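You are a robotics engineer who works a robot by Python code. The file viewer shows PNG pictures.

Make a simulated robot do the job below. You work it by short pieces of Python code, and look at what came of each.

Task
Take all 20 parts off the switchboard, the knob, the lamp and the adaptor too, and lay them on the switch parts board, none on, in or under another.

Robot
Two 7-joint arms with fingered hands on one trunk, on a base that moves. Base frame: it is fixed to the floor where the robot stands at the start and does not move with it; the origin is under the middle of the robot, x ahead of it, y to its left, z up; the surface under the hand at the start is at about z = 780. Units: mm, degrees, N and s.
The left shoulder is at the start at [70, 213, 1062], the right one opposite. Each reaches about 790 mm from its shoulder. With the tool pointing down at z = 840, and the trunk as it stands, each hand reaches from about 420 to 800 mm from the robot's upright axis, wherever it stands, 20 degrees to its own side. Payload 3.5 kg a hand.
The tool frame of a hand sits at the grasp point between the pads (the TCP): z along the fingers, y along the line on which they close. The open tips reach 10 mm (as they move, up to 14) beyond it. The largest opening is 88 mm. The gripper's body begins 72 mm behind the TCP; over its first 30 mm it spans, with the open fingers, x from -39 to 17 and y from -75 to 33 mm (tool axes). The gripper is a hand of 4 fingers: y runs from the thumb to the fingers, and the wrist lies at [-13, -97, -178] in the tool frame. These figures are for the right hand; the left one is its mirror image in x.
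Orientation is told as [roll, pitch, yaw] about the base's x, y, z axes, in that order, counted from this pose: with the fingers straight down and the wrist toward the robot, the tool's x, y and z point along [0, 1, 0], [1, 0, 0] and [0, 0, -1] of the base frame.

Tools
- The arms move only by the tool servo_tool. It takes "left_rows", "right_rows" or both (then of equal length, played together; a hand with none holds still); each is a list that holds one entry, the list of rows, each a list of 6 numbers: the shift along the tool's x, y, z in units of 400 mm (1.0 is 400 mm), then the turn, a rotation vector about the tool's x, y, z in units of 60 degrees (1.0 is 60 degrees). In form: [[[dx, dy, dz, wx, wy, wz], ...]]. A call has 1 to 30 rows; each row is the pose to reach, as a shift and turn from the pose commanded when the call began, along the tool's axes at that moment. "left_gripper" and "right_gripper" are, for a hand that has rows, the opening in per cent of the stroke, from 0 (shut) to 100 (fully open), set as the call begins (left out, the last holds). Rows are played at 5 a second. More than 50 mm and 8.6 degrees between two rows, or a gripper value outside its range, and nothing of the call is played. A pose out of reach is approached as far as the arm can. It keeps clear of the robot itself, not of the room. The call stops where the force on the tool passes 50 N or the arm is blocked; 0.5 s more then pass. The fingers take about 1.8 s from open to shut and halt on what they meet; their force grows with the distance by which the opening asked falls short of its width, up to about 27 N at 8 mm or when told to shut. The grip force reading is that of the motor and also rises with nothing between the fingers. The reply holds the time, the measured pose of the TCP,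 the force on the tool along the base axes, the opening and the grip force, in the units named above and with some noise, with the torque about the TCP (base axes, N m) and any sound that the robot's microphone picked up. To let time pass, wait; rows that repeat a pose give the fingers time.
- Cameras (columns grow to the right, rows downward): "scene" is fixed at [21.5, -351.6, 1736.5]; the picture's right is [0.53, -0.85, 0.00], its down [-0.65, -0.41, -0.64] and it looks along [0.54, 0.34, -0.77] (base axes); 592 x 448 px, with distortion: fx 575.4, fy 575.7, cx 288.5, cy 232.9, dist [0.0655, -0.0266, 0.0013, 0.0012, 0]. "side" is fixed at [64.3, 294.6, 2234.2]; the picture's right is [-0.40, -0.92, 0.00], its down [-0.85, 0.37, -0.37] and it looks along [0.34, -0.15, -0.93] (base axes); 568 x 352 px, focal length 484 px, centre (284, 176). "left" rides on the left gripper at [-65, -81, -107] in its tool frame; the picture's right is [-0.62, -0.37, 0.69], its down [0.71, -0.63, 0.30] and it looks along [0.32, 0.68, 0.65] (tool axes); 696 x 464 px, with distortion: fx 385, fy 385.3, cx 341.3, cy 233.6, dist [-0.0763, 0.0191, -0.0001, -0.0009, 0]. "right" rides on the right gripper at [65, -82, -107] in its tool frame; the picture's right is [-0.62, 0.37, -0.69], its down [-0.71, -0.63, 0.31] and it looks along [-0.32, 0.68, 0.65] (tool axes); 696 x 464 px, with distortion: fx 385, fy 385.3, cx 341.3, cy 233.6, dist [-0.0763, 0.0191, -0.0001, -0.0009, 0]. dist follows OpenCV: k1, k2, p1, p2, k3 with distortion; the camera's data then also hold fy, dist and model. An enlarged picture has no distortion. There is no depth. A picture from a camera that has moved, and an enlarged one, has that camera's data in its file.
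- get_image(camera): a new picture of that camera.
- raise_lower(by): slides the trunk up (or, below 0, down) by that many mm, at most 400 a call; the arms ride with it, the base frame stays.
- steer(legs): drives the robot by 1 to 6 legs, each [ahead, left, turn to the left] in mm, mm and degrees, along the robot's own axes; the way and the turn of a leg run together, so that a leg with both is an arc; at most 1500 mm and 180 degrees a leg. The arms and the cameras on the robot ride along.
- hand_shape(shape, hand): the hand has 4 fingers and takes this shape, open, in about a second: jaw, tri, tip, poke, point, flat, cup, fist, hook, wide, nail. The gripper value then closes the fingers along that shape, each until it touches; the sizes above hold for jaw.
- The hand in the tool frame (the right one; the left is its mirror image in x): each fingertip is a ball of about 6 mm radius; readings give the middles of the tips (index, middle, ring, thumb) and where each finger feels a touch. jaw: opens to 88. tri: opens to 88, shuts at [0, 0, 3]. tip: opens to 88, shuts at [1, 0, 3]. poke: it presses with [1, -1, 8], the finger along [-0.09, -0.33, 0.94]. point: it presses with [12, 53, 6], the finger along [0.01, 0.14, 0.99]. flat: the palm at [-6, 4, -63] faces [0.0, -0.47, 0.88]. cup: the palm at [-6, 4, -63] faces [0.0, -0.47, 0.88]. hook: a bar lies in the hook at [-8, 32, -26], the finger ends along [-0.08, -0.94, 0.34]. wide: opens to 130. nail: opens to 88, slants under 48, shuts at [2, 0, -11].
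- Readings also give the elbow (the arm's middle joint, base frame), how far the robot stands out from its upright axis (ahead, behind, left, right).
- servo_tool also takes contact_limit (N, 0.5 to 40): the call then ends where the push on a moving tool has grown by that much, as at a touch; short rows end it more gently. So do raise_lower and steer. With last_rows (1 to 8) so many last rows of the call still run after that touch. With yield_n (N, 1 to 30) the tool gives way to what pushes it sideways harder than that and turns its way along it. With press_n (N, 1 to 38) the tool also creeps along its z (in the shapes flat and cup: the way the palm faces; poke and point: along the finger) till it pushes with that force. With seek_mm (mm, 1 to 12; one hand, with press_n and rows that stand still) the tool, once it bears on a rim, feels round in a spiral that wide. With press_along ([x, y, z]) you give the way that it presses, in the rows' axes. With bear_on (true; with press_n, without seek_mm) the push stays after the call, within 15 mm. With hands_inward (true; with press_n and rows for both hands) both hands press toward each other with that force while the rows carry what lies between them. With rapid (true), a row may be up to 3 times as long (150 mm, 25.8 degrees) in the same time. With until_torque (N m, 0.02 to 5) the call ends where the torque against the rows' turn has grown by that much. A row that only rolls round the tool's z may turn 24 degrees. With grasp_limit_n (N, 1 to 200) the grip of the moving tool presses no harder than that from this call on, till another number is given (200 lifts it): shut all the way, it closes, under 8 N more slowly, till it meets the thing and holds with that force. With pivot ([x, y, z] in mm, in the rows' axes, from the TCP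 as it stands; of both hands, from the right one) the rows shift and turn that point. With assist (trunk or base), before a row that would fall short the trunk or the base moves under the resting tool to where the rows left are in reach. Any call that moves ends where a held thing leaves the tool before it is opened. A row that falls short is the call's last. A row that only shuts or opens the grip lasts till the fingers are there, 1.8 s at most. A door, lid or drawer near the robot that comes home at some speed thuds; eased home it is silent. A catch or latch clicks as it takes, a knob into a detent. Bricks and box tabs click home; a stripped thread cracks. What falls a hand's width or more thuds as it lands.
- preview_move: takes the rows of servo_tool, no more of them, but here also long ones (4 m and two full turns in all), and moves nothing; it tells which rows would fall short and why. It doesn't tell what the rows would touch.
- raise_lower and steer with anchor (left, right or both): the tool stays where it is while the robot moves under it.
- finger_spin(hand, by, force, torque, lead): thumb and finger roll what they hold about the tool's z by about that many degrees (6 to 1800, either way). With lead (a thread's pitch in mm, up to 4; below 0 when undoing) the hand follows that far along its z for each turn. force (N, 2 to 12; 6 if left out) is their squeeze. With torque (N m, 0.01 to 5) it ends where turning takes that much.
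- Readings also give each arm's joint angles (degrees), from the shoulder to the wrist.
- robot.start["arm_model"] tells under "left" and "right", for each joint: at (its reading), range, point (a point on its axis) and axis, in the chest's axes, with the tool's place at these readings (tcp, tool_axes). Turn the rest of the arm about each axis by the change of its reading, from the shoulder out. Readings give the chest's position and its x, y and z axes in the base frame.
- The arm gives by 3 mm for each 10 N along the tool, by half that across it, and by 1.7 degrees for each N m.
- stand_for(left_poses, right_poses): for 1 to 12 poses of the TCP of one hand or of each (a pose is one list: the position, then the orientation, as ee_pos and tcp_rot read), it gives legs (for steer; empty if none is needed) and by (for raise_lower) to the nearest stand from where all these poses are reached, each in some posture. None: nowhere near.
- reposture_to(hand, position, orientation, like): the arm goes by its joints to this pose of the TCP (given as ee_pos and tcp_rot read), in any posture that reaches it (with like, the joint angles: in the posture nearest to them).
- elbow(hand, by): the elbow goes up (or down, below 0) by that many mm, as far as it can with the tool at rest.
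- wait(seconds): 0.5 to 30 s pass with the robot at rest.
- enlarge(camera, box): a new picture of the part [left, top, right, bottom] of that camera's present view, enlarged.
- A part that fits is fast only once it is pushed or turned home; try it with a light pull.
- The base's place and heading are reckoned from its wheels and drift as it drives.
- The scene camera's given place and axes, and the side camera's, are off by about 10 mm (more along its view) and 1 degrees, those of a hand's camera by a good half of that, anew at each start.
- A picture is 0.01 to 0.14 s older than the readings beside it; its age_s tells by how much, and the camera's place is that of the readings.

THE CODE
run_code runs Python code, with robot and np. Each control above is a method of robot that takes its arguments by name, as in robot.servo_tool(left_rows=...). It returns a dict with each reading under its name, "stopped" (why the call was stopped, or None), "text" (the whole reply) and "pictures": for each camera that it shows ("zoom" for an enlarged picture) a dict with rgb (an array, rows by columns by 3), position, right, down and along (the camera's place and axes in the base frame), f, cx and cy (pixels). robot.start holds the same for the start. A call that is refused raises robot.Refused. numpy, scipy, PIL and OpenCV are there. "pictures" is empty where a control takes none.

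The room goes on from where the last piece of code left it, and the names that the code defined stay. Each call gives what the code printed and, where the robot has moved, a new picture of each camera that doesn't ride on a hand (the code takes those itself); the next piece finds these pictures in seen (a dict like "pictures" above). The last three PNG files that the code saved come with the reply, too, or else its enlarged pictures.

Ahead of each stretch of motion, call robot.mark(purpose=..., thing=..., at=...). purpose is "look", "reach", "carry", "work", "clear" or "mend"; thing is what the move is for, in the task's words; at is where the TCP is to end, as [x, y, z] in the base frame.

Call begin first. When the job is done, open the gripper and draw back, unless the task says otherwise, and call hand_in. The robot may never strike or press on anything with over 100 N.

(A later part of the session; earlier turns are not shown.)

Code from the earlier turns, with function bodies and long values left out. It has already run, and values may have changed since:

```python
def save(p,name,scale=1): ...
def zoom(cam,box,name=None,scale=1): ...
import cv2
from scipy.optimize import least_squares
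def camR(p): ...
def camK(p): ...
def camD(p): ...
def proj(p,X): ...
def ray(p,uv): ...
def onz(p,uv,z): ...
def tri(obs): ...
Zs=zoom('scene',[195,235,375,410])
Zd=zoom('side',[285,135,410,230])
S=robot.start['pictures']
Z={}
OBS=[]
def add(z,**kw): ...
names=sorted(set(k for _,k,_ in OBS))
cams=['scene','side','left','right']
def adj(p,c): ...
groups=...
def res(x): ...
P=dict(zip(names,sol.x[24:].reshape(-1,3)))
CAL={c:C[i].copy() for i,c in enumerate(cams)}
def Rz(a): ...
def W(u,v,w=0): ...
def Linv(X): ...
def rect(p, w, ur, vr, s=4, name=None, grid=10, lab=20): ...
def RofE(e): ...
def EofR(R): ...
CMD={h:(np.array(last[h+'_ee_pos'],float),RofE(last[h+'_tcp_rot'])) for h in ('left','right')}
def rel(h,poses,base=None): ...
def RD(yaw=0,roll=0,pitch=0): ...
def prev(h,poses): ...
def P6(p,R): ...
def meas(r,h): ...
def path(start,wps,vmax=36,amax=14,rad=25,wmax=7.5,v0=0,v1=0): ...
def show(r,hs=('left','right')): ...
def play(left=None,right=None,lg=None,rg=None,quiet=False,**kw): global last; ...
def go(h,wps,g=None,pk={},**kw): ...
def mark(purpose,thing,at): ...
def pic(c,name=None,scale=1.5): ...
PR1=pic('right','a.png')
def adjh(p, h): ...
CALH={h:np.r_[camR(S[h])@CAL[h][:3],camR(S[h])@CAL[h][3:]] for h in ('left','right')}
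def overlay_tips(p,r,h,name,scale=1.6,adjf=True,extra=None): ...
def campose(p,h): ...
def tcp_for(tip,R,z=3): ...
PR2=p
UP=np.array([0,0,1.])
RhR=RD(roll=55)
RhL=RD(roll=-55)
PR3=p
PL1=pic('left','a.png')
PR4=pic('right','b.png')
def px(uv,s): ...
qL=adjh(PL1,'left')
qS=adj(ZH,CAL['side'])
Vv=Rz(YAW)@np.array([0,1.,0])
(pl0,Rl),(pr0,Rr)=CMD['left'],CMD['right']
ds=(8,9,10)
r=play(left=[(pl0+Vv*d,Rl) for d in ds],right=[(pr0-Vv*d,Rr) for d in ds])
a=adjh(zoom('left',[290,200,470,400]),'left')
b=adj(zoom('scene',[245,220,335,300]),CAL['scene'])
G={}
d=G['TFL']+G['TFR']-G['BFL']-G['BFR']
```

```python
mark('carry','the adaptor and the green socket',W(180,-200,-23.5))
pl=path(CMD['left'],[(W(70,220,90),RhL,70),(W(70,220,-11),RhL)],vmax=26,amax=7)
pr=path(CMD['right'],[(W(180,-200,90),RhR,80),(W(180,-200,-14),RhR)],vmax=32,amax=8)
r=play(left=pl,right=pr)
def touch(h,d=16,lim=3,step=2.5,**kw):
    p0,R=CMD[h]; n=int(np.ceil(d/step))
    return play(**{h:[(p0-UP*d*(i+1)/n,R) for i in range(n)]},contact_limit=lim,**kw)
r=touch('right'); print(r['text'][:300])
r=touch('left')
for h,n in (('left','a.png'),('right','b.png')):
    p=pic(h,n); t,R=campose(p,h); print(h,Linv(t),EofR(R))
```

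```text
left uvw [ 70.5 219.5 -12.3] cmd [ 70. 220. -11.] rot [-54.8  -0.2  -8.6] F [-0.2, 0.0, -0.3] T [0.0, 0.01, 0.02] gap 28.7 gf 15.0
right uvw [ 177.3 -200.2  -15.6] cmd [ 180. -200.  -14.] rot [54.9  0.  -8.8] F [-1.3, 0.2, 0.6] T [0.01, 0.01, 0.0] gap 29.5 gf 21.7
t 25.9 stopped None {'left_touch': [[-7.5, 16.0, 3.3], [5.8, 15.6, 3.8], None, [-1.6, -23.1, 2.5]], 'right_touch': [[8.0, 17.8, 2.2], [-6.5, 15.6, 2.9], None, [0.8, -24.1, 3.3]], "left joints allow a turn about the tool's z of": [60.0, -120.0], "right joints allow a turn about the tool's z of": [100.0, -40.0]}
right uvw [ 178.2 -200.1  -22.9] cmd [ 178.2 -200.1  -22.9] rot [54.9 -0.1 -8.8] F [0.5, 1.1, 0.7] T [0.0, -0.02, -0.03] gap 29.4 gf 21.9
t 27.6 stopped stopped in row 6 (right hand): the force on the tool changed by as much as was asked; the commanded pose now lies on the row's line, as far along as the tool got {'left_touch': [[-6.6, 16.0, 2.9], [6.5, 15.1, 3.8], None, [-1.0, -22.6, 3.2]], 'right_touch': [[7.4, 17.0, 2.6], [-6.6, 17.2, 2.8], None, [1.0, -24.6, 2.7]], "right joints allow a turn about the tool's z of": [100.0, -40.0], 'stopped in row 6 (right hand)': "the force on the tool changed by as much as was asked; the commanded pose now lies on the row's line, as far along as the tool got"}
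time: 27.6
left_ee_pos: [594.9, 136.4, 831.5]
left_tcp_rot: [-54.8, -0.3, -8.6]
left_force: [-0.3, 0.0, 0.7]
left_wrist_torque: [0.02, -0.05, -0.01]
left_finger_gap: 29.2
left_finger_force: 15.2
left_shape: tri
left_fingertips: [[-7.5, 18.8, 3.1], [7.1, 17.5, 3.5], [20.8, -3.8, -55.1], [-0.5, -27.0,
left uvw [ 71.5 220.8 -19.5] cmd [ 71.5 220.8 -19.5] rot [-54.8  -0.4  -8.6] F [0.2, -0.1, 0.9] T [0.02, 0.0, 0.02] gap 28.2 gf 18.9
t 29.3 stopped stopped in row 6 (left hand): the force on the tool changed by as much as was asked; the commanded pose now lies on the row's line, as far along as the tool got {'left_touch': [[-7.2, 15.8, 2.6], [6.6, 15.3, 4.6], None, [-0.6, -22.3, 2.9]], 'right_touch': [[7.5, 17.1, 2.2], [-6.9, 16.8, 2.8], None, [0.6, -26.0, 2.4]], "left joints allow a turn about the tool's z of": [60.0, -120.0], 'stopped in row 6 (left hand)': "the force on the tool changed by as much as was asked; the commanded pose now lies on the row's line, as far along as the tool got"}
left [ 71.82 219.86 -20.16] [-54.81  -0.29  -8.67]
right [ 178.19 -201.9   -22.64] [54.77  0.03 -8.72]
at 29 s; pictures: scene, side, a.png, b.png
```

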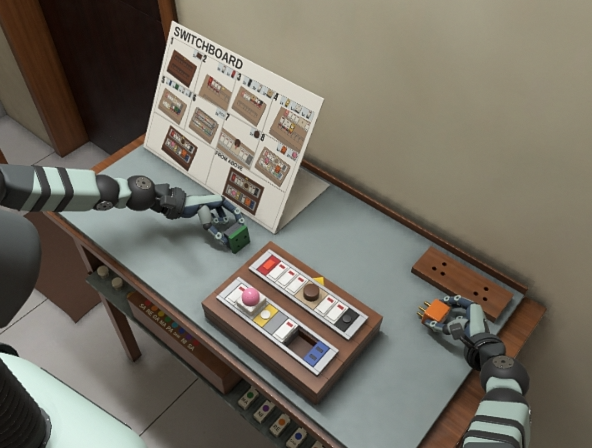

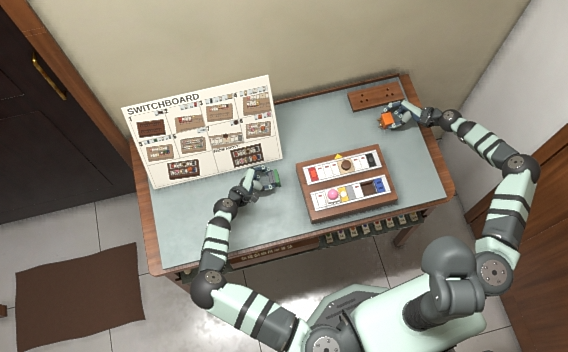

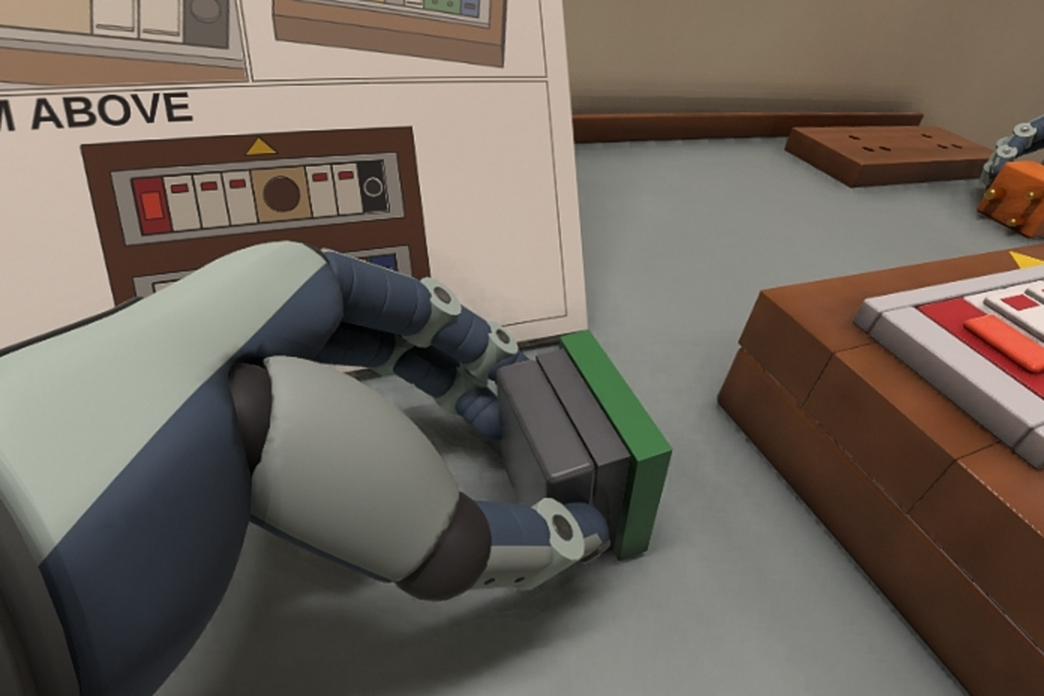

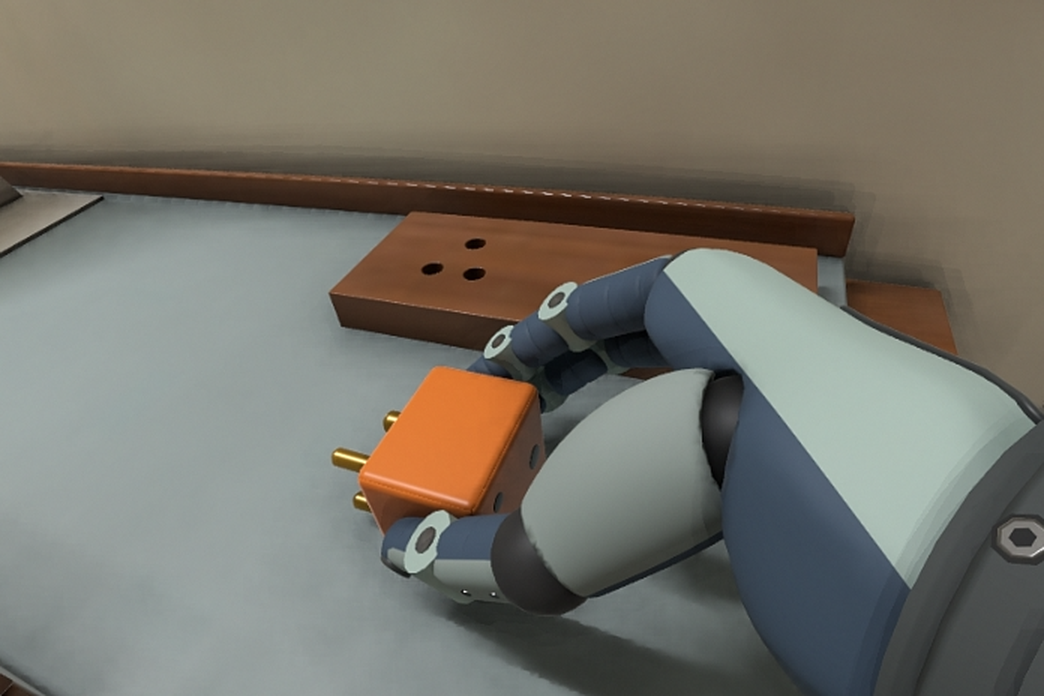

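```python
def edgeheight(q,uv,u,v):
    d=ray(q,uv);P0=W(u,v,0);t=(P0-q['position'])[:2]@d[:2]/(d[:2]@d[:2]);X=q['position']+t*d;return Linv(X)
qa=adj(Z['sc_a'][0],CAL['scene'])
for uv,(u,v) in [((446,366),(-63,76.5)),((596,476),(-63,38.5)),((748,325),(-23,38.5)),((598,520),(-63,38.5))]: print(edgeheight(qa,px(uv,1.8),u,v))
q2=adjh(PR2,'right');q3=adjh(PR3,'right');q1=adjh(PR1,'right')
print(tri([(qa,px((596,476),1.8)),(q2,px((284,142),1.5))]),Linv(tri([(qa,px((596,476),1.8)),(q2,px((284,142),1.5))])[0]))
print(Linv(tri([(qa,px((598,520),1.8)),(q2,px((208,143),1.5))])[0]))
print(Linv(tri([(qa,px((748,325),1.8)),(q1,px((160,254),1.5))])[0]),Linv(tri([(qa,px((596,476),1.8)),(q1,px((53,333),1.5))])[0]))
for a in (20,25,30):
    print(prev('left',[(W(40,260,40),RhL),(W(-43,57.5,90),RD(roll=a)),(W(-43,57.5,22),RD(roll=a)),(W(-43,57.5,70),RD(roll=a)),(W(20,45,100),RD(roll=a-90)),(W(-15,220,60),RD(roll=a-90)),(W(-15,220,-24),RD(roll=a-90))]))
```

```text
[-61.87  75.56  25.33]
[-62.91  38.42  29.21]
[-23.31  38.81  29.8 ]
[-63.25  38.72  14.85]
(array([434.31, -22.08, 870.17]), [np.float64(2.128827086810166), np.float64(2.128827086810079)]) [-63.71  38.21  26.38]
[-64.7   38.1   13.46]
[-24.31  38.38  29.75] [-64.72  36.33  33.72]
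every row is in reach
left fingertips at the last pose, as now bent (base frame): [[528.0, 141.0, 825.0], [527.0, 147.0, 811.0], [515.0, 208.0, 818.0], [483.0, 151.0, 818.0]]
every row is in reach
left fingertips at the last pose, as now bent (base frame): [[528.0, 141.0, 824.0], [528.0, 147.0, 811.0], [515.0, 208.0, 824.0], [483.0, 151.0, 818.0]]
every row is in reach
left fingertips at the last pose, as now bent (base frame): [[527.0, 141.0, 824.0], [528.0, 148.0, 811.0], [515.0, 208.0, 829.0], [483.0, 151.0, 818.0]]
at 29 s; pictures: scene, side
```

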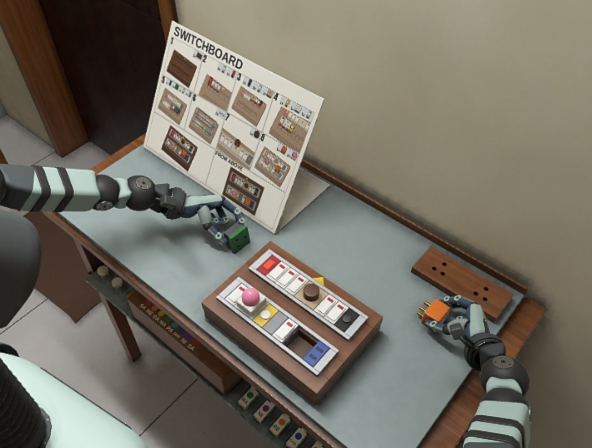

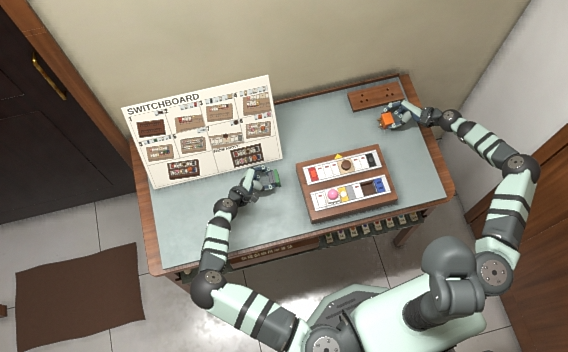

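```python
t,R=campose(PR4,'right')
for n,a,c in [('ringPIP',(786,396),(623,213)),('ringDIP',(848,412),(667,253)),('idxPIP',(744,323),(557,146)),('idxDIP',(707,365),(508,188)),('thumbIP',(843,491),(591,355))]:
    X,e=tri([(qL,px(a,1.5)),(qS,px(c,1.8))]); print(n,R.T@(X-t),np.round(e,1))
print(Linv(tri([(qa,px((586,281),1.8)),(q1,px((58,212),1.5))])[0]))
```

```text
ringPIP [-19.24  18.37 -26.65] [0.3 0.3]
ringDIP [-15.19  -2.41 -37.67] [0.3 0.3]
idxPIP [ 14.65  35.07 -25.79] [0. 0.]
idxDIP [13.64 30.14 -5.3 ] [0.2 0.2]
thumbIP [  7.7  -30.87 -11.4 ] [0.1 0.1]
[-45.36  56.71  48.94]
at 29 s; pictures: none, as the robot has not moved
```

```python
mark('clear','the adaptor and the green socket',W(140,-215,70))
r=play(left=[CMD['left']],right=[CMD['right']],lg=60,rg=60)
RgL=RD(roll=30); pg=tcp_for(W(-42,54.5,20.5),RgL)
mark('reach','the lamp',pg)
pl=path(CMD['left'],[(CMD['left'][0]+UP*50+Vv*15,RhL,25),(W(10,150,115),RD(roll=-10),60),(pg+UP*50,RgL)],vmax=28,amax=8)
pr=path(CMD['right'],[(CMD['right'][0]+UP*50-Vv*15,RhR,25),(W(130,-200,85),RhR)],vmax=18,amax=6)
print(len(pl),len(pr))
r=play(left=pl,right=pr)
PL2=pic('left','a.png'); t,R=campose(PL2,'left'); print(Linv(t),EofR(R))
rect(adjh(PL2,'left'),10,(-110,110),(-150,150),4,'b.png');
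```

```text
left uvw [ 71.7 220.7 -19.9] cmd [ 71.5 220.8 -19.5] rot [-54.8  -0.3  -8.6] F [0.0, -0.9, -0.2] T [0.0, 0.02, -0.02] gap 59.7 gf 0.0
right uvw [ 178.2 -200.1  -23.4] cmd [ 178.2 -200.1  -22.9] rot [54.9  0.  -8.8] F [0.5, -0.4, -0.7] T [0.0, 0.01, 0.04] gap 60.6 gf 0.1
t 30.8 stopped None {'left_mean force': [-0.12, -0.03, 0.55], 'right_mean force': [0.2, 0.32, 0.64], "left joints allow a turn about the tool's z of": [60.0, -120.0], "right joints allow a turn about the tool's z of": [100.0, -40.0]}
17 10
left uvw [-42.5  52.1  72.4] cmd [-42.   53.   73.1] rot [29.8  0.2 -8.8] F [-0.4, 1.1, -0.7] T [0.02, 0.02, 0.03] gap 59.9 gf 0.0
right uvw [ 130.  -201.8   84.5] cmd [ 130. -200.   85.] rot [54.9  0.  -8.8] F [-0.6, -0.6, -0.6] T [0.02, 0.0, 0.0] gap 60.5 gf 0.1
t 35.6 stopped None {"left joints allow a turn about the tool's z of": [120.0, 0.0], "right joints allow a turn about the tool's z of": [130.0, -70.0]}
[-43.14  50.98  71.79] [29.81  0.28 -8.67]
at 36 s; pictures: scene, side, a.png, b.png
```

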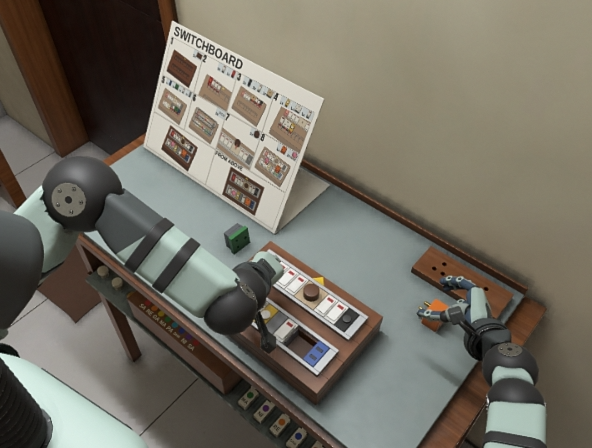

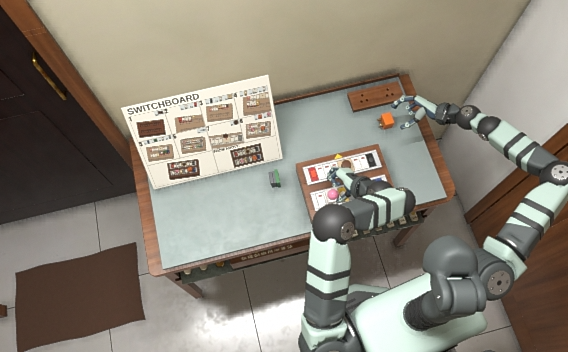

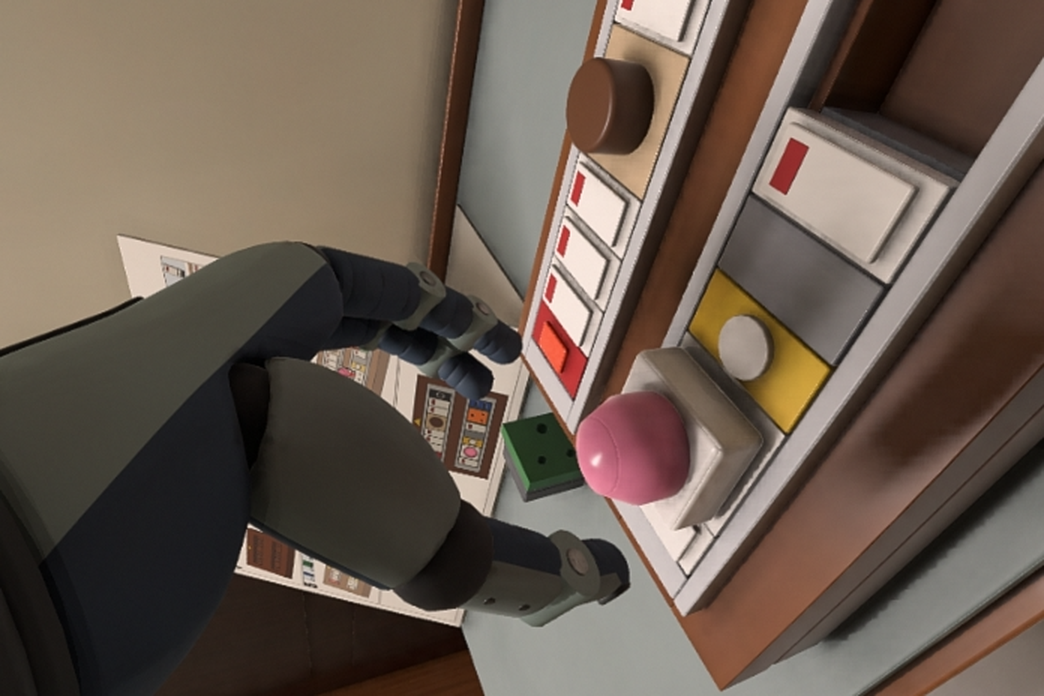

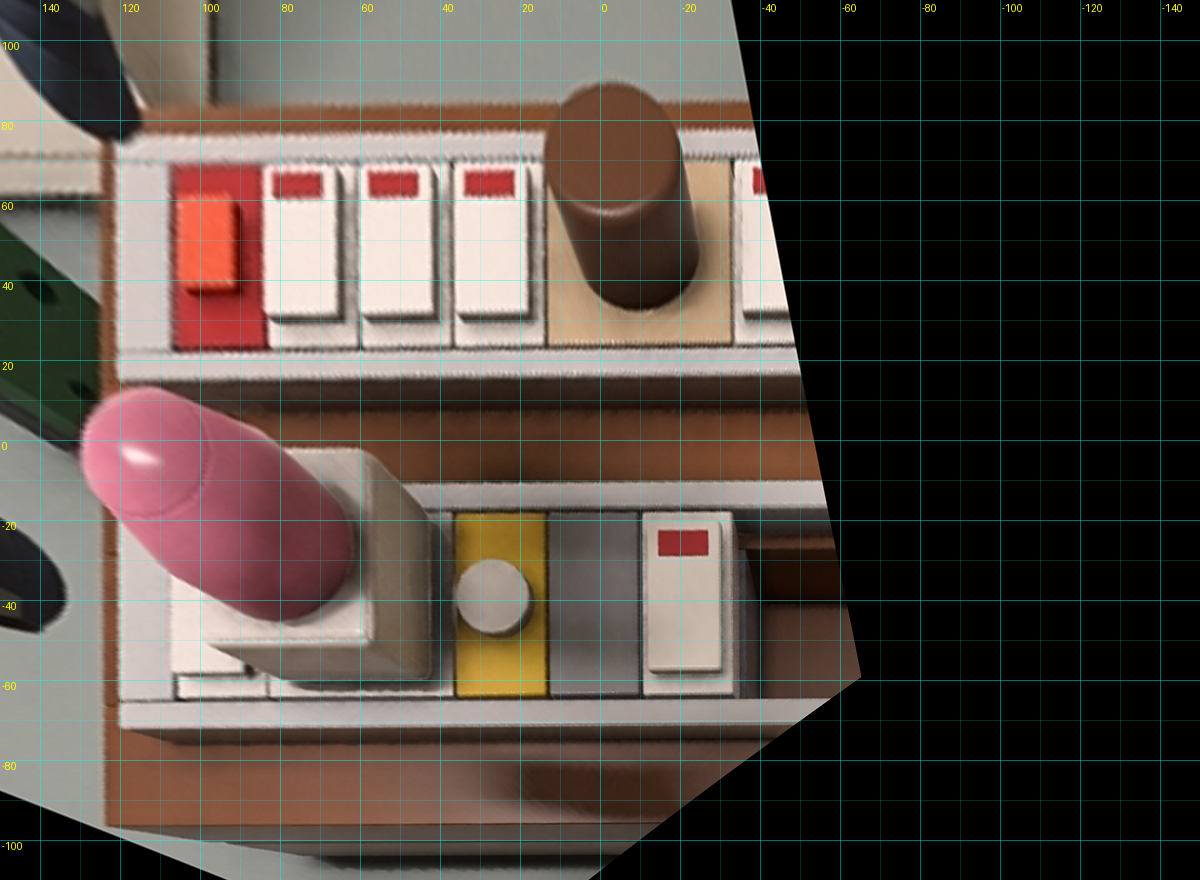

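```python
MARKS={'b69':(43,69),'b46':(43,46),'b23':(43,23),'b-46':(43,-46),'b-69':(43,-69),'f92':(-43,92),'f-23':(-43,-23)}
def find_marks(p,q,w=12):
    out={};tiles=[]
    for k,(u,v) in MARKS.items():
        u+=12.5
        im=rect(q,w,(u-10,u+10),(v-11,v+11),8).astype(float)
        red=(im[...,0]-np.maximum(im[...,1],im[...,2]))/(im[...,0]+10)
        m=(red>0.33).astype(np.uint8); n,lab,st,ce=cv2.connectedComponentsWithStats(m)
        for i in range(1,n):
            x,y,ww,hh,a=st[i]
            if 85<ww<110 and 40<hh<62 and a>0.8*ww*hh and x>0 and y>0 and x+ww<m.shape[1] and y+hh<m.shape[0]:
                X=W(u+10-ce[i][1]/8,v+11-ce[i][0]/8,w); out[k]=proj(q,X)[0]
    return out
HP=[('right',S['right']),('right',PR1),('right',PR2),('right',PR3),('right',PR4),('left',PL1),('left',PL2)]
FO=[]
for h,p in HP:
    m=find_marks(p,adjh(p,h)); print(h,list(m)); FO+=[(h,p,k,uv) for k,uv in m.items()]
for c,p in (('scene',Zs),('side',Zd),('scene',Z['sc_b'][0]),('scene',Z['sc_a'][0]),('side',Z['sd_fr'][0])):
    m=find_marks(p,adj(p,CAL[c])); print(c,list(m)); FO+=[(c,p,k,uv) for k,uv in m.items()]
# holder holes, by hand
for k,uv in dict(h1=(475,244),h2=(432,269),h3=(474,274)).items(): pass
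FO+=[('left',PL1,k,px(uv,1.5)) for k,uv in dict(h1=(632,285),h2=(636,299),h3=(654,296),h4=(710,273),h5=(717,286),h6=(732,284)).items()]
FO+=[('right',PR3,k,px(uv,1.5)) for k,uv in dict(h1=(544,199),h2=(536,202),h3=(535,223)).items()]
FO+=[('right',PR4,k,px(uv,1.5)) for k,uv in dict(h1=(880,318)).items()]
def bundle():
    ALL=[(Z[z][2],Z[z][0],k,uv,1.0) for z,k,uv in OBS]+[(c,p,k,uv,0.5 if k in MARKS else 0.8) for c,p,k,uv in FO]
    nm=names+list(MARKS)
    X0=[P[n] for n in names]+[W(u+12.5,v,12) for u,v in MARKS.values()]
    byp={}
    for c,p,k,uv,s in ALL: byp.setdefault(id(p),[c,p,[],[],[]]); e=byp[id(p)]; e[2].append(nm.index(k)); e[3].append(uv); e[4].append(s)
    def res(x):
        C=x[:24].reshape(4,6);X=x[24:].reshape(-1,3);r=[]
        for c,p,ix,uv,s in byp.values():
            cc=C[cams.index(c)]
            if c in('left','right'): R=camR(p); cc=np.r_[R.T@cc[:3],R.T@cc[3:]]
            r+=list(((proj(adj(p,cc),X[ix])-np.array(uv))/np.array(s)[:,None]).ravel())
        for i in range(4):
            sp,sr=(8,0.7) if i<2 else (4,0.4); r+=list(C[i,:3]/sp)+list(C[i,3:]/sr)
        for g in list(groups.values())+[list(MARKS)]:
            zz=np.array([X[nm.index(n),2] for n in g]); r+=list((zz-zz.mean())/0.3)
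        return np.array(r)
    sol=least_squares(res,np.r_[CAL['scene'],CAL['side'],CALH['left'],CALH['right'],np.ravel(X0)])
    return sol,nm,byp
sol,nm,byp=bundle()
C2=sol.x[:24].reshape(4,6);P2=dict(zip(nm,sol.x[24:].reshape(-1,3)));print(C2,np.sqrt(np.mean(sol.fun**2)))
sd=np.sqrt(np.diag(np.linalg.inv(sol.jac.T@sol.jac)))
for n in nm:
    if n[0] in 'sfb': print(n,Linv(P2[n]).round(1),sd[24+3*nm.index(n):][:3])
i=0
for c,p,ix,uv,s in byp.values():
    e=sol.fun[i:i+2*len(ix)];i+=2*len(ix);print(c,len(ix),round(float(np.sqrt(np.mean(e**2))),2),end='; ')
```

```text
right ['b-46', 'b-69']
right ['b69', 'b46', 'b23', 'b-46', 'b-69', 'f-23']
right ['b23', 'b-46', 'f-23']
right ['b23', 'b-46', 'b-69', 'f-23']
right ['b-69']
left ['b23', 'f-23']
left ['b69', 'b46', 'b23', 'f-23']
scene ['b69', 'b46', 'b23', 'b-46', 'b-69', 'f92']
side ['b69', 'b46', 'b23', 'b-46', 'b-69', 'f92', 'f-23']
scene ['b-69']
scene ['b69', 'b46', 'f92']
side ['b69', 'b46', 'b23', 'f92', 'f-23']
[[ -7.57 -10.76   5.27   0.03   0.29  -0.24]
 [ -1.91   7.03  -7.47   0.54  -0.15   0.65]
 [  2.76   1.38  -4.19  -0.04  -0.45   0.3 ]
 [  5.01  -0.11  -3.72  -0.21   0.13  -0.24]] 0.6634303654728024
bBR [ 337.3 -301.5  -46.2] [2.29 0.95 1.21]
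bFL [-119.   594.5  -46.2] [2.04 1.64 1.22]
bFR [-117.3 -300.8  -46.2] [2.16 1.4  1.23]
f1BL [-16.8 115.3  11.7] [1.88 0.64 0.68]
f1BR [ -16.5 -120.2   11.7] [1.91 0.56 0.68]
f1FL [-75.4 115.7  11.7] [1.86 0.68 0.68]
f1FR [ -75.1 -120.8   11.6] [1.91 0.67 0.69]
f2BL [ 69.1 115.1  11.7] [1.91 0.55 0.67]
f2BR [  69.5 -119.8   11.7] [1.97 0.63 0.69]
f2FL [  9.5 114.6  11.6] [1.89 0.63 0.68]
f2FR [  10.3 -120.3   11.6] [1.92 0.55 0.68]
sBL [ 92.1 131.9   1.7] [1.92 0.54 0.73]
sBR [  92.1 -137.4    1.8] [1.99 0.67 0.75]
sFL [-98.1 132.8   1.8] [1.85 0.74 0.74]
sFR [ -96.8 -136.7    1.8] [1.91 0.7  0.74]
b69 [51.8 66.5 15.1] [1.81 0.48 0.34]
b46 [51.9 43.7 15.1] [1.81 0.47 0.34]
b23 [52.2 20.9 14.8] [1.84 0.45 0.31]
b-46 [ 52.3 -48.3  15.1] [1.84 0.47 0.3 ]
b-69 [ 52.3 -71.   15.1] [1.83 0.46 0.32]
f92 [-34.3  89.8  15.2] [1.8  0.54 0.38]
f-23 [-33.9 -25.5  15. ] [1.8  0.48 0.3 ]
side 3 0.36; scene 3 0.56; left 3 0.37; side 13 0.49; right 14 0.46; scene 8 0.29; right 7 0.43; side 15 0.53; scene 11 0.66; scene 1 0.35; side 1 0.34; side 16 0.47; scene 7 0.32; scene 8 0.48; right 2 0.35; right 6 1.73; right 3 0.64; right 7 1.41; right 2 2.08; left 8 0.42; left 4 0.44;
at 36 s; pictures: none, as the robot has not moved
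```

```python
CAL['scene'],CAL['side'],CALH['left'],CALH['right']=C2
P=P2
fc=[P[k] for k in ['f1BL','f1BR','f1FL','f1FR','f2BL','f2BR','f2FL','f2FR']]
O=np.mean(fc,0)-UP*10
v=sum(P[a]-P[b] for a,b in [('f1BL','f1BR'),('f1FL','f1FR'),('f2BL','f2BR'),('f2FL','f2FR'),('sBL','sBR'),('sFL','sFR'),('bFL','bFR'),('b69','b-69'),('f92','f-23')]); YAW=np.degrees(np.arctan2(-v[0],v[1])); print(O,YAW)
Vv=Rz(YAW)@np.array([0,1.,0]); Uu=Rz(YAW)@np.array([1.,0,0])
RhR=RD(roll=55); RhL=RD(roll=-55)
rect(adjh(PL2,'left'),10,(-110,110),(-150,150),4,'a.png')
RgL=RD(roll=30); pg=tcp_for(W(-41.5,56,21.3),RgL)
mark('reach','the lamp',pg)
r=go('left',[(pg,RgL)],pk=dict(vmax=18,amax=6))
p=pic('left','b.png'); t,R=campose(p,'left'); print(Linv(t),EofR(R))
```

```text
[487.88 -71.66 845.44] -8.707960609808726
left uvw [-43.6  54.9  23.8] cmd [-41.5  54.5  23.9] rot [29.8  0.2 -8.7] F [0.2, 0.6, 0.5] T [0.02, 0.0, 0.01] gap 59.9 gf 0.0
t 37.2 stopped None {"left joints allow a turn about the tool's z of": [120.0, 0.0]}
[-43.48  54.63  22.58] [29.82  0.26 -8.76]
at 37 s; pictures: scene, side, a.png, b.png
```

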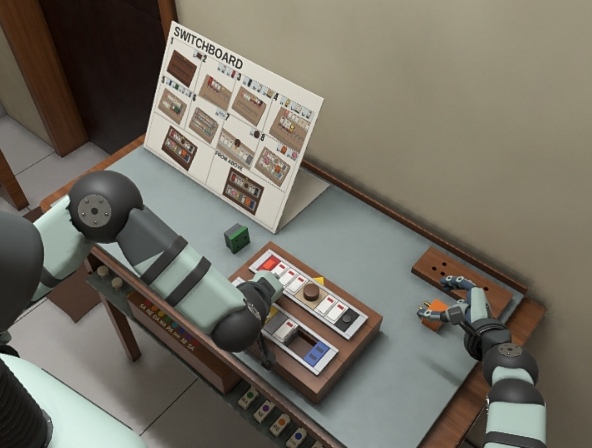

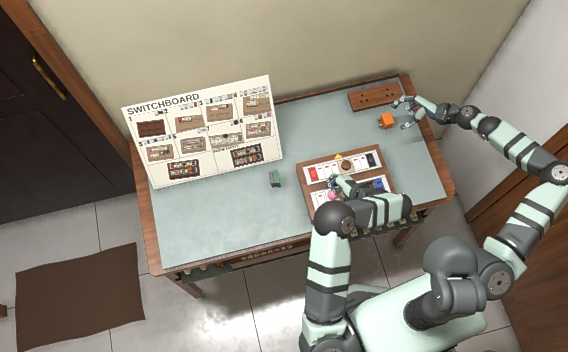

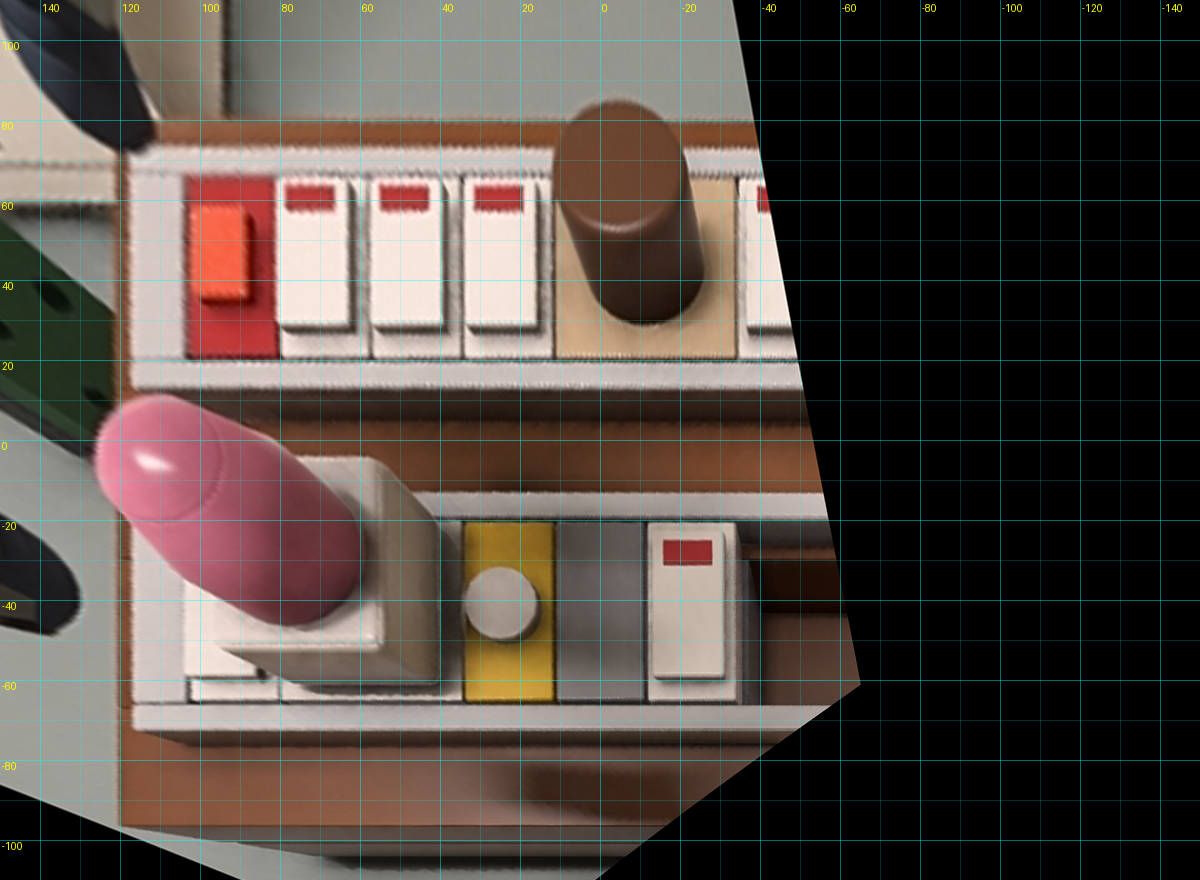

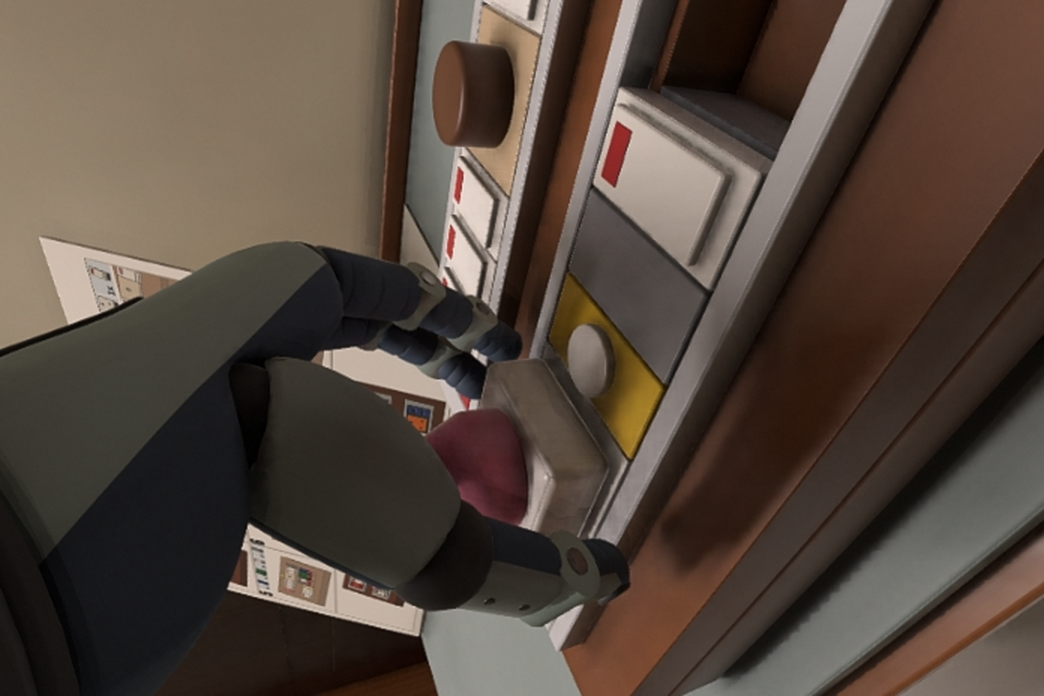

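```python
mark('work','the lamp',pg+UP*10)
r=play(left=[CMD['left']],lg=0,grasp_limit_n=22); print(r['left_fingertips'])
zoom('left',[250,150,480,420],'a.png',1.5)
ok=r.get('left_touch') and all(r['left_touch'][i] is not None for i in (0,1,3)) and abs(r['left_force'][2])<3
print(ok)
if ok:
    p0,Rc=CMD['left']
    r=play(left=[(p0+UP*d,Rc) for d in (1.5,3,4.5,6,8,10)]); print(r['left_fingertips'])
    zoom('left',[250,150,480,420],'b.png',1.5)
```

```text
left uvw [-42.5  53.7  24. ] cmd [-41.5  54.5  23.9] rot [29.7  0.1 -8.7] F [3.3, -0.2, 0.3] T [-0.02, -0.01, 0.1] gap 35.5 gf 22.1
t 38.9 stopped None {'left_mean force': [0.92, -0.18, 0.4], 'left_touch': [[-11.2, 28.0, 9.7], [7.4, 21.6, 3.0], None, [0.0, -21.0, 2.0]], 'right_mean force': [-0.19, 0.11, -0.14], "left joints allow a turn about the tool's z of": [120.0, 0.0], 'heard': 'pop'}
[[-7.6, 26.8, 3.7], [7.7, 24.5, 3.2], [20.8, -5.5, -51.3], [-0.3, -24.2, 1.3]]
True
left uvw [-41.5  53.6  34.8] cmd [-41.5  54.5  33.9] rot [29.7  0.2 -8.8] F [-0.6, -1.1, -1.1] T [-0.03, 0.0, 0.05] gap 34.2 gf 21.9
t 40.9 stopped None {'left_touch': [[-10.4, 26.7, 8.9], [6.2, 20.7, 3.8], None, [0.0, -20.9, 2.1]], "left joints allow a turn about the tool's z of": [120.0, 0.0], 'heard': 'pop, pop'}
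[[-7.0, 26.1, 3.1], [5.6, 24.3, 2.6], [21.3, -4.7, -54.4], [-0.3, -24.2, 1.3]]
at 41 s; pictures: scene, side, a.png, b.png
```

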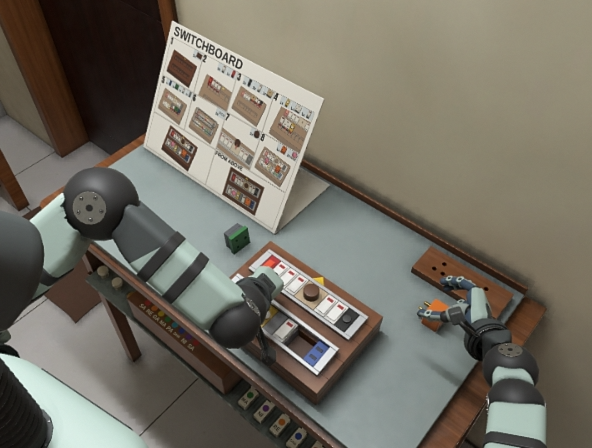

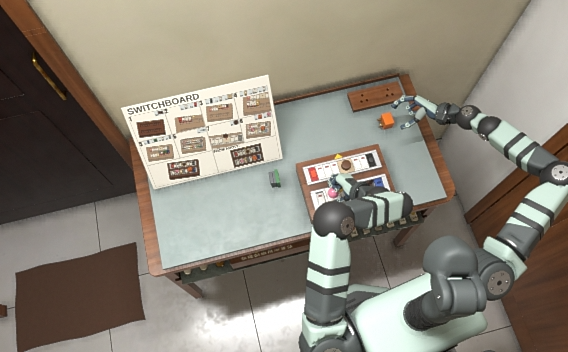

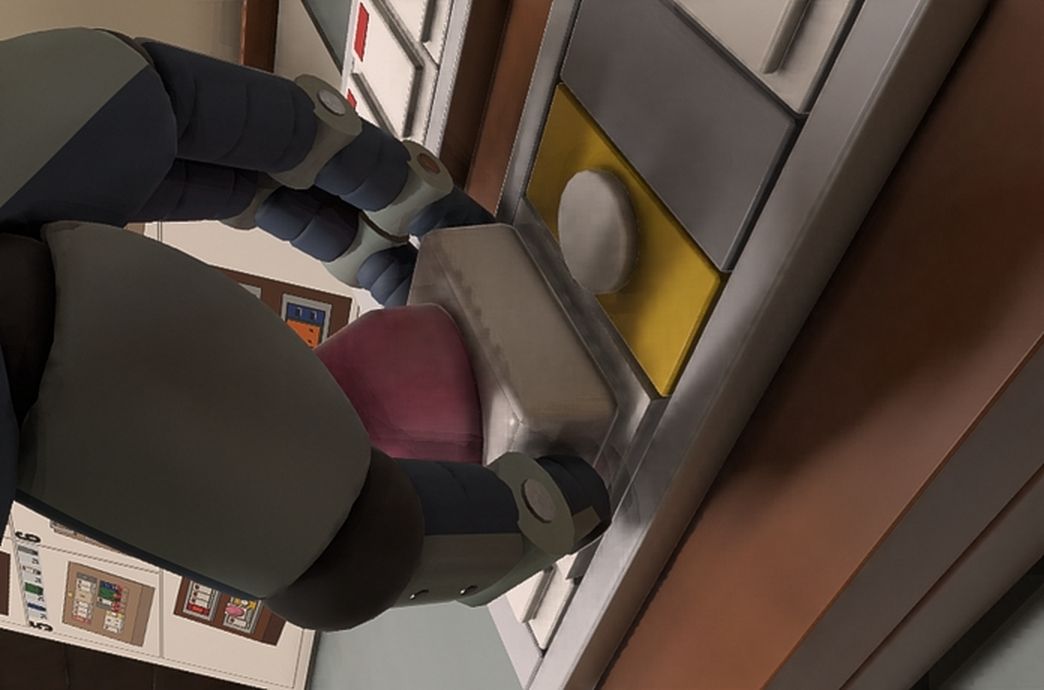

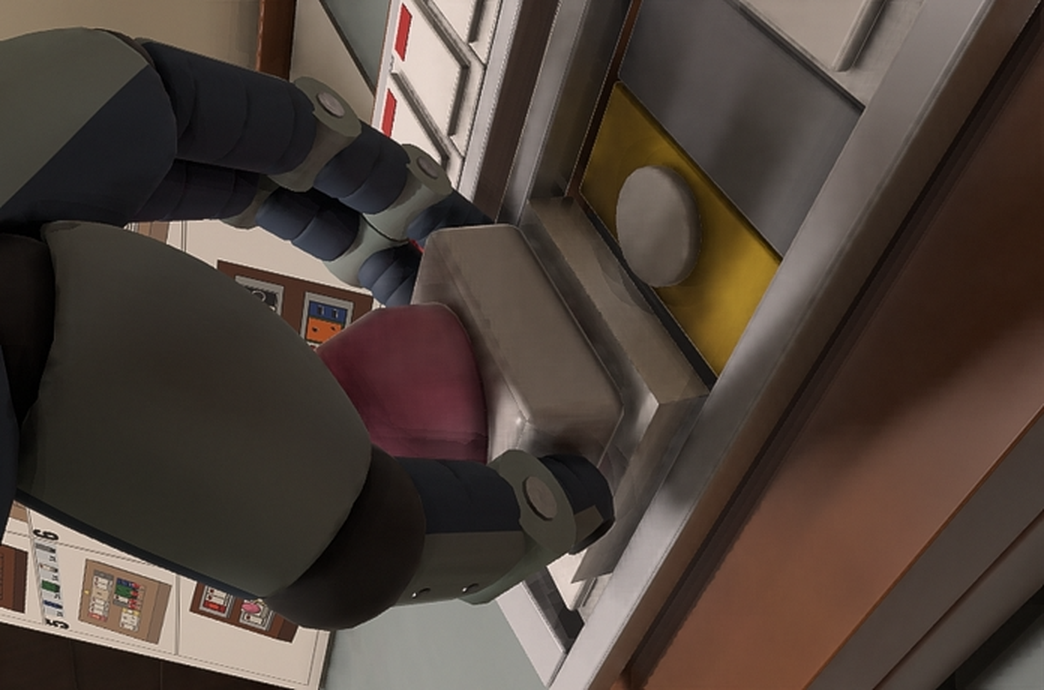

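```python
zoom('scene',[200,255,350,400],'a.png',1.8); pic('left','b.png'); pic('right','c.png');
```

```text
at 41 s; pictures: a.png, b.png, c.png
```

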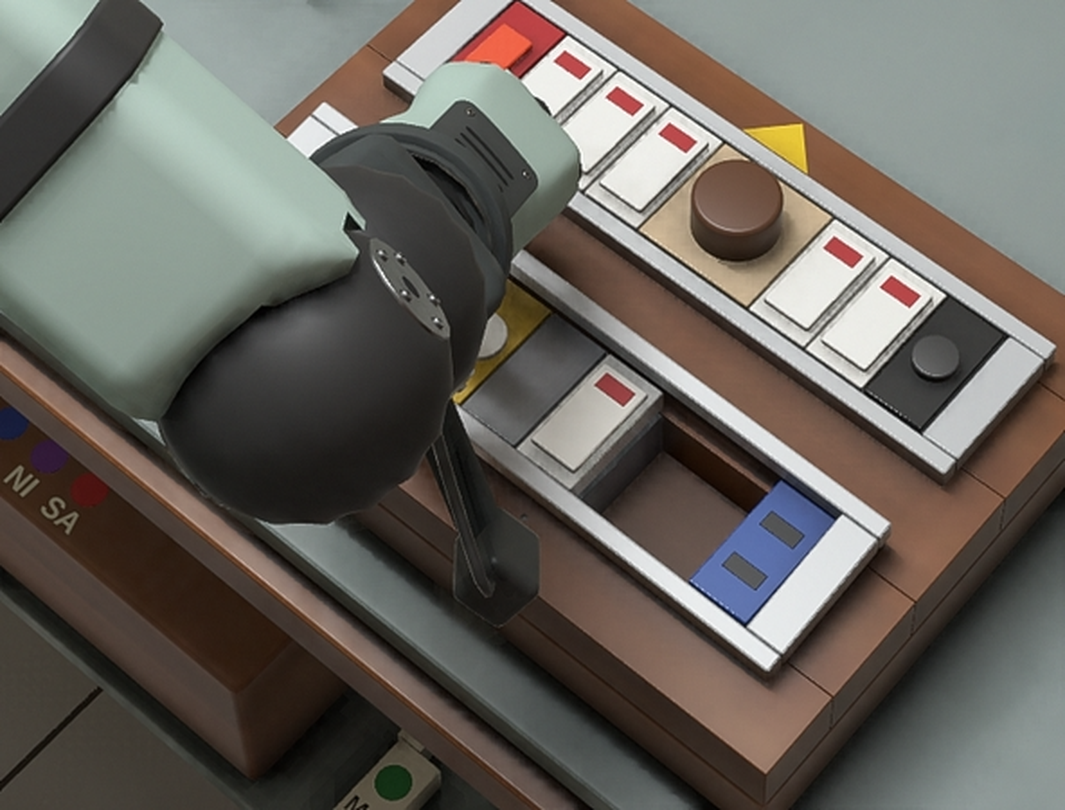

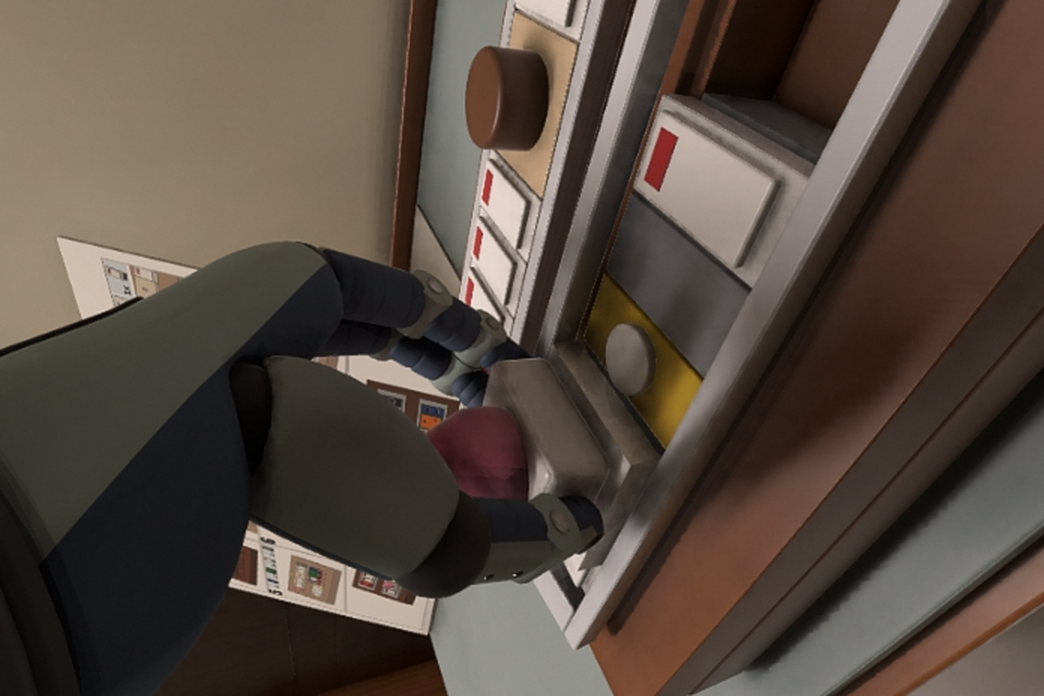

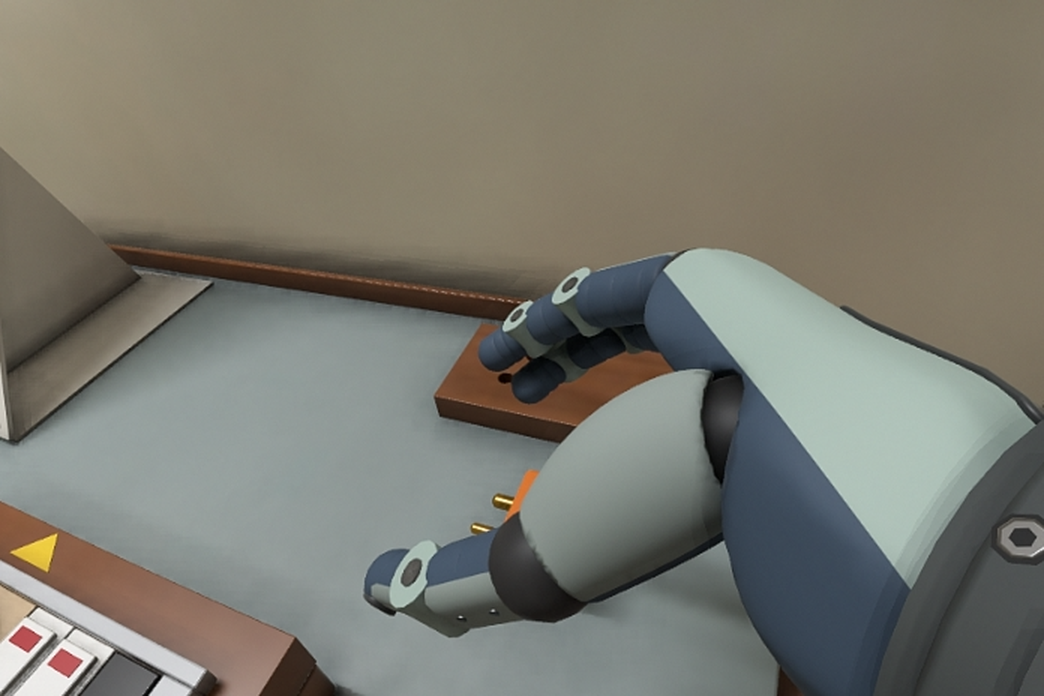

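```python
q=adjh(p,'left')
for uv,(u,v) in [((550,478),(-62,39.5)),((606,476),(-62,39.5)),((488,365),(-24,39.5)),((545,362),(-24,39.5))]: print(edgeheight(q,px(uv,1.5),u,v))
q2=adjh(PL2,'left')
for a,b in [((550,478),(721,451)),((606,476),(760,441)),((488,365),(642,353)),((545,362),(681,351))]:
    X,e=tri([(q,px(a,1.5)),(q2,px(b,1.5))]);print(Linv(X),np.round(e,1))
zoom('left',[300,190,420,300],'a.png',1.5);zoom('left',[340,330,460,440],'b.png',1.5);
```

```text
[-62.86  40.09  27.2 ]
[-64.71  41.28  13.23]
[-24.37  39.91  27.81]
[-25.05  40.62  10.98]
[-62.65  39.37  27.39] [0.6 0.6]
[-63.35  40.1   13.36] [1.8 1.8]
[-24.84  38.46  28.29] [0.7 0.7]
[-20.64  43.7    8.26] [0.8 0.8]
at 41 s; pictures: a.png, b.png
```

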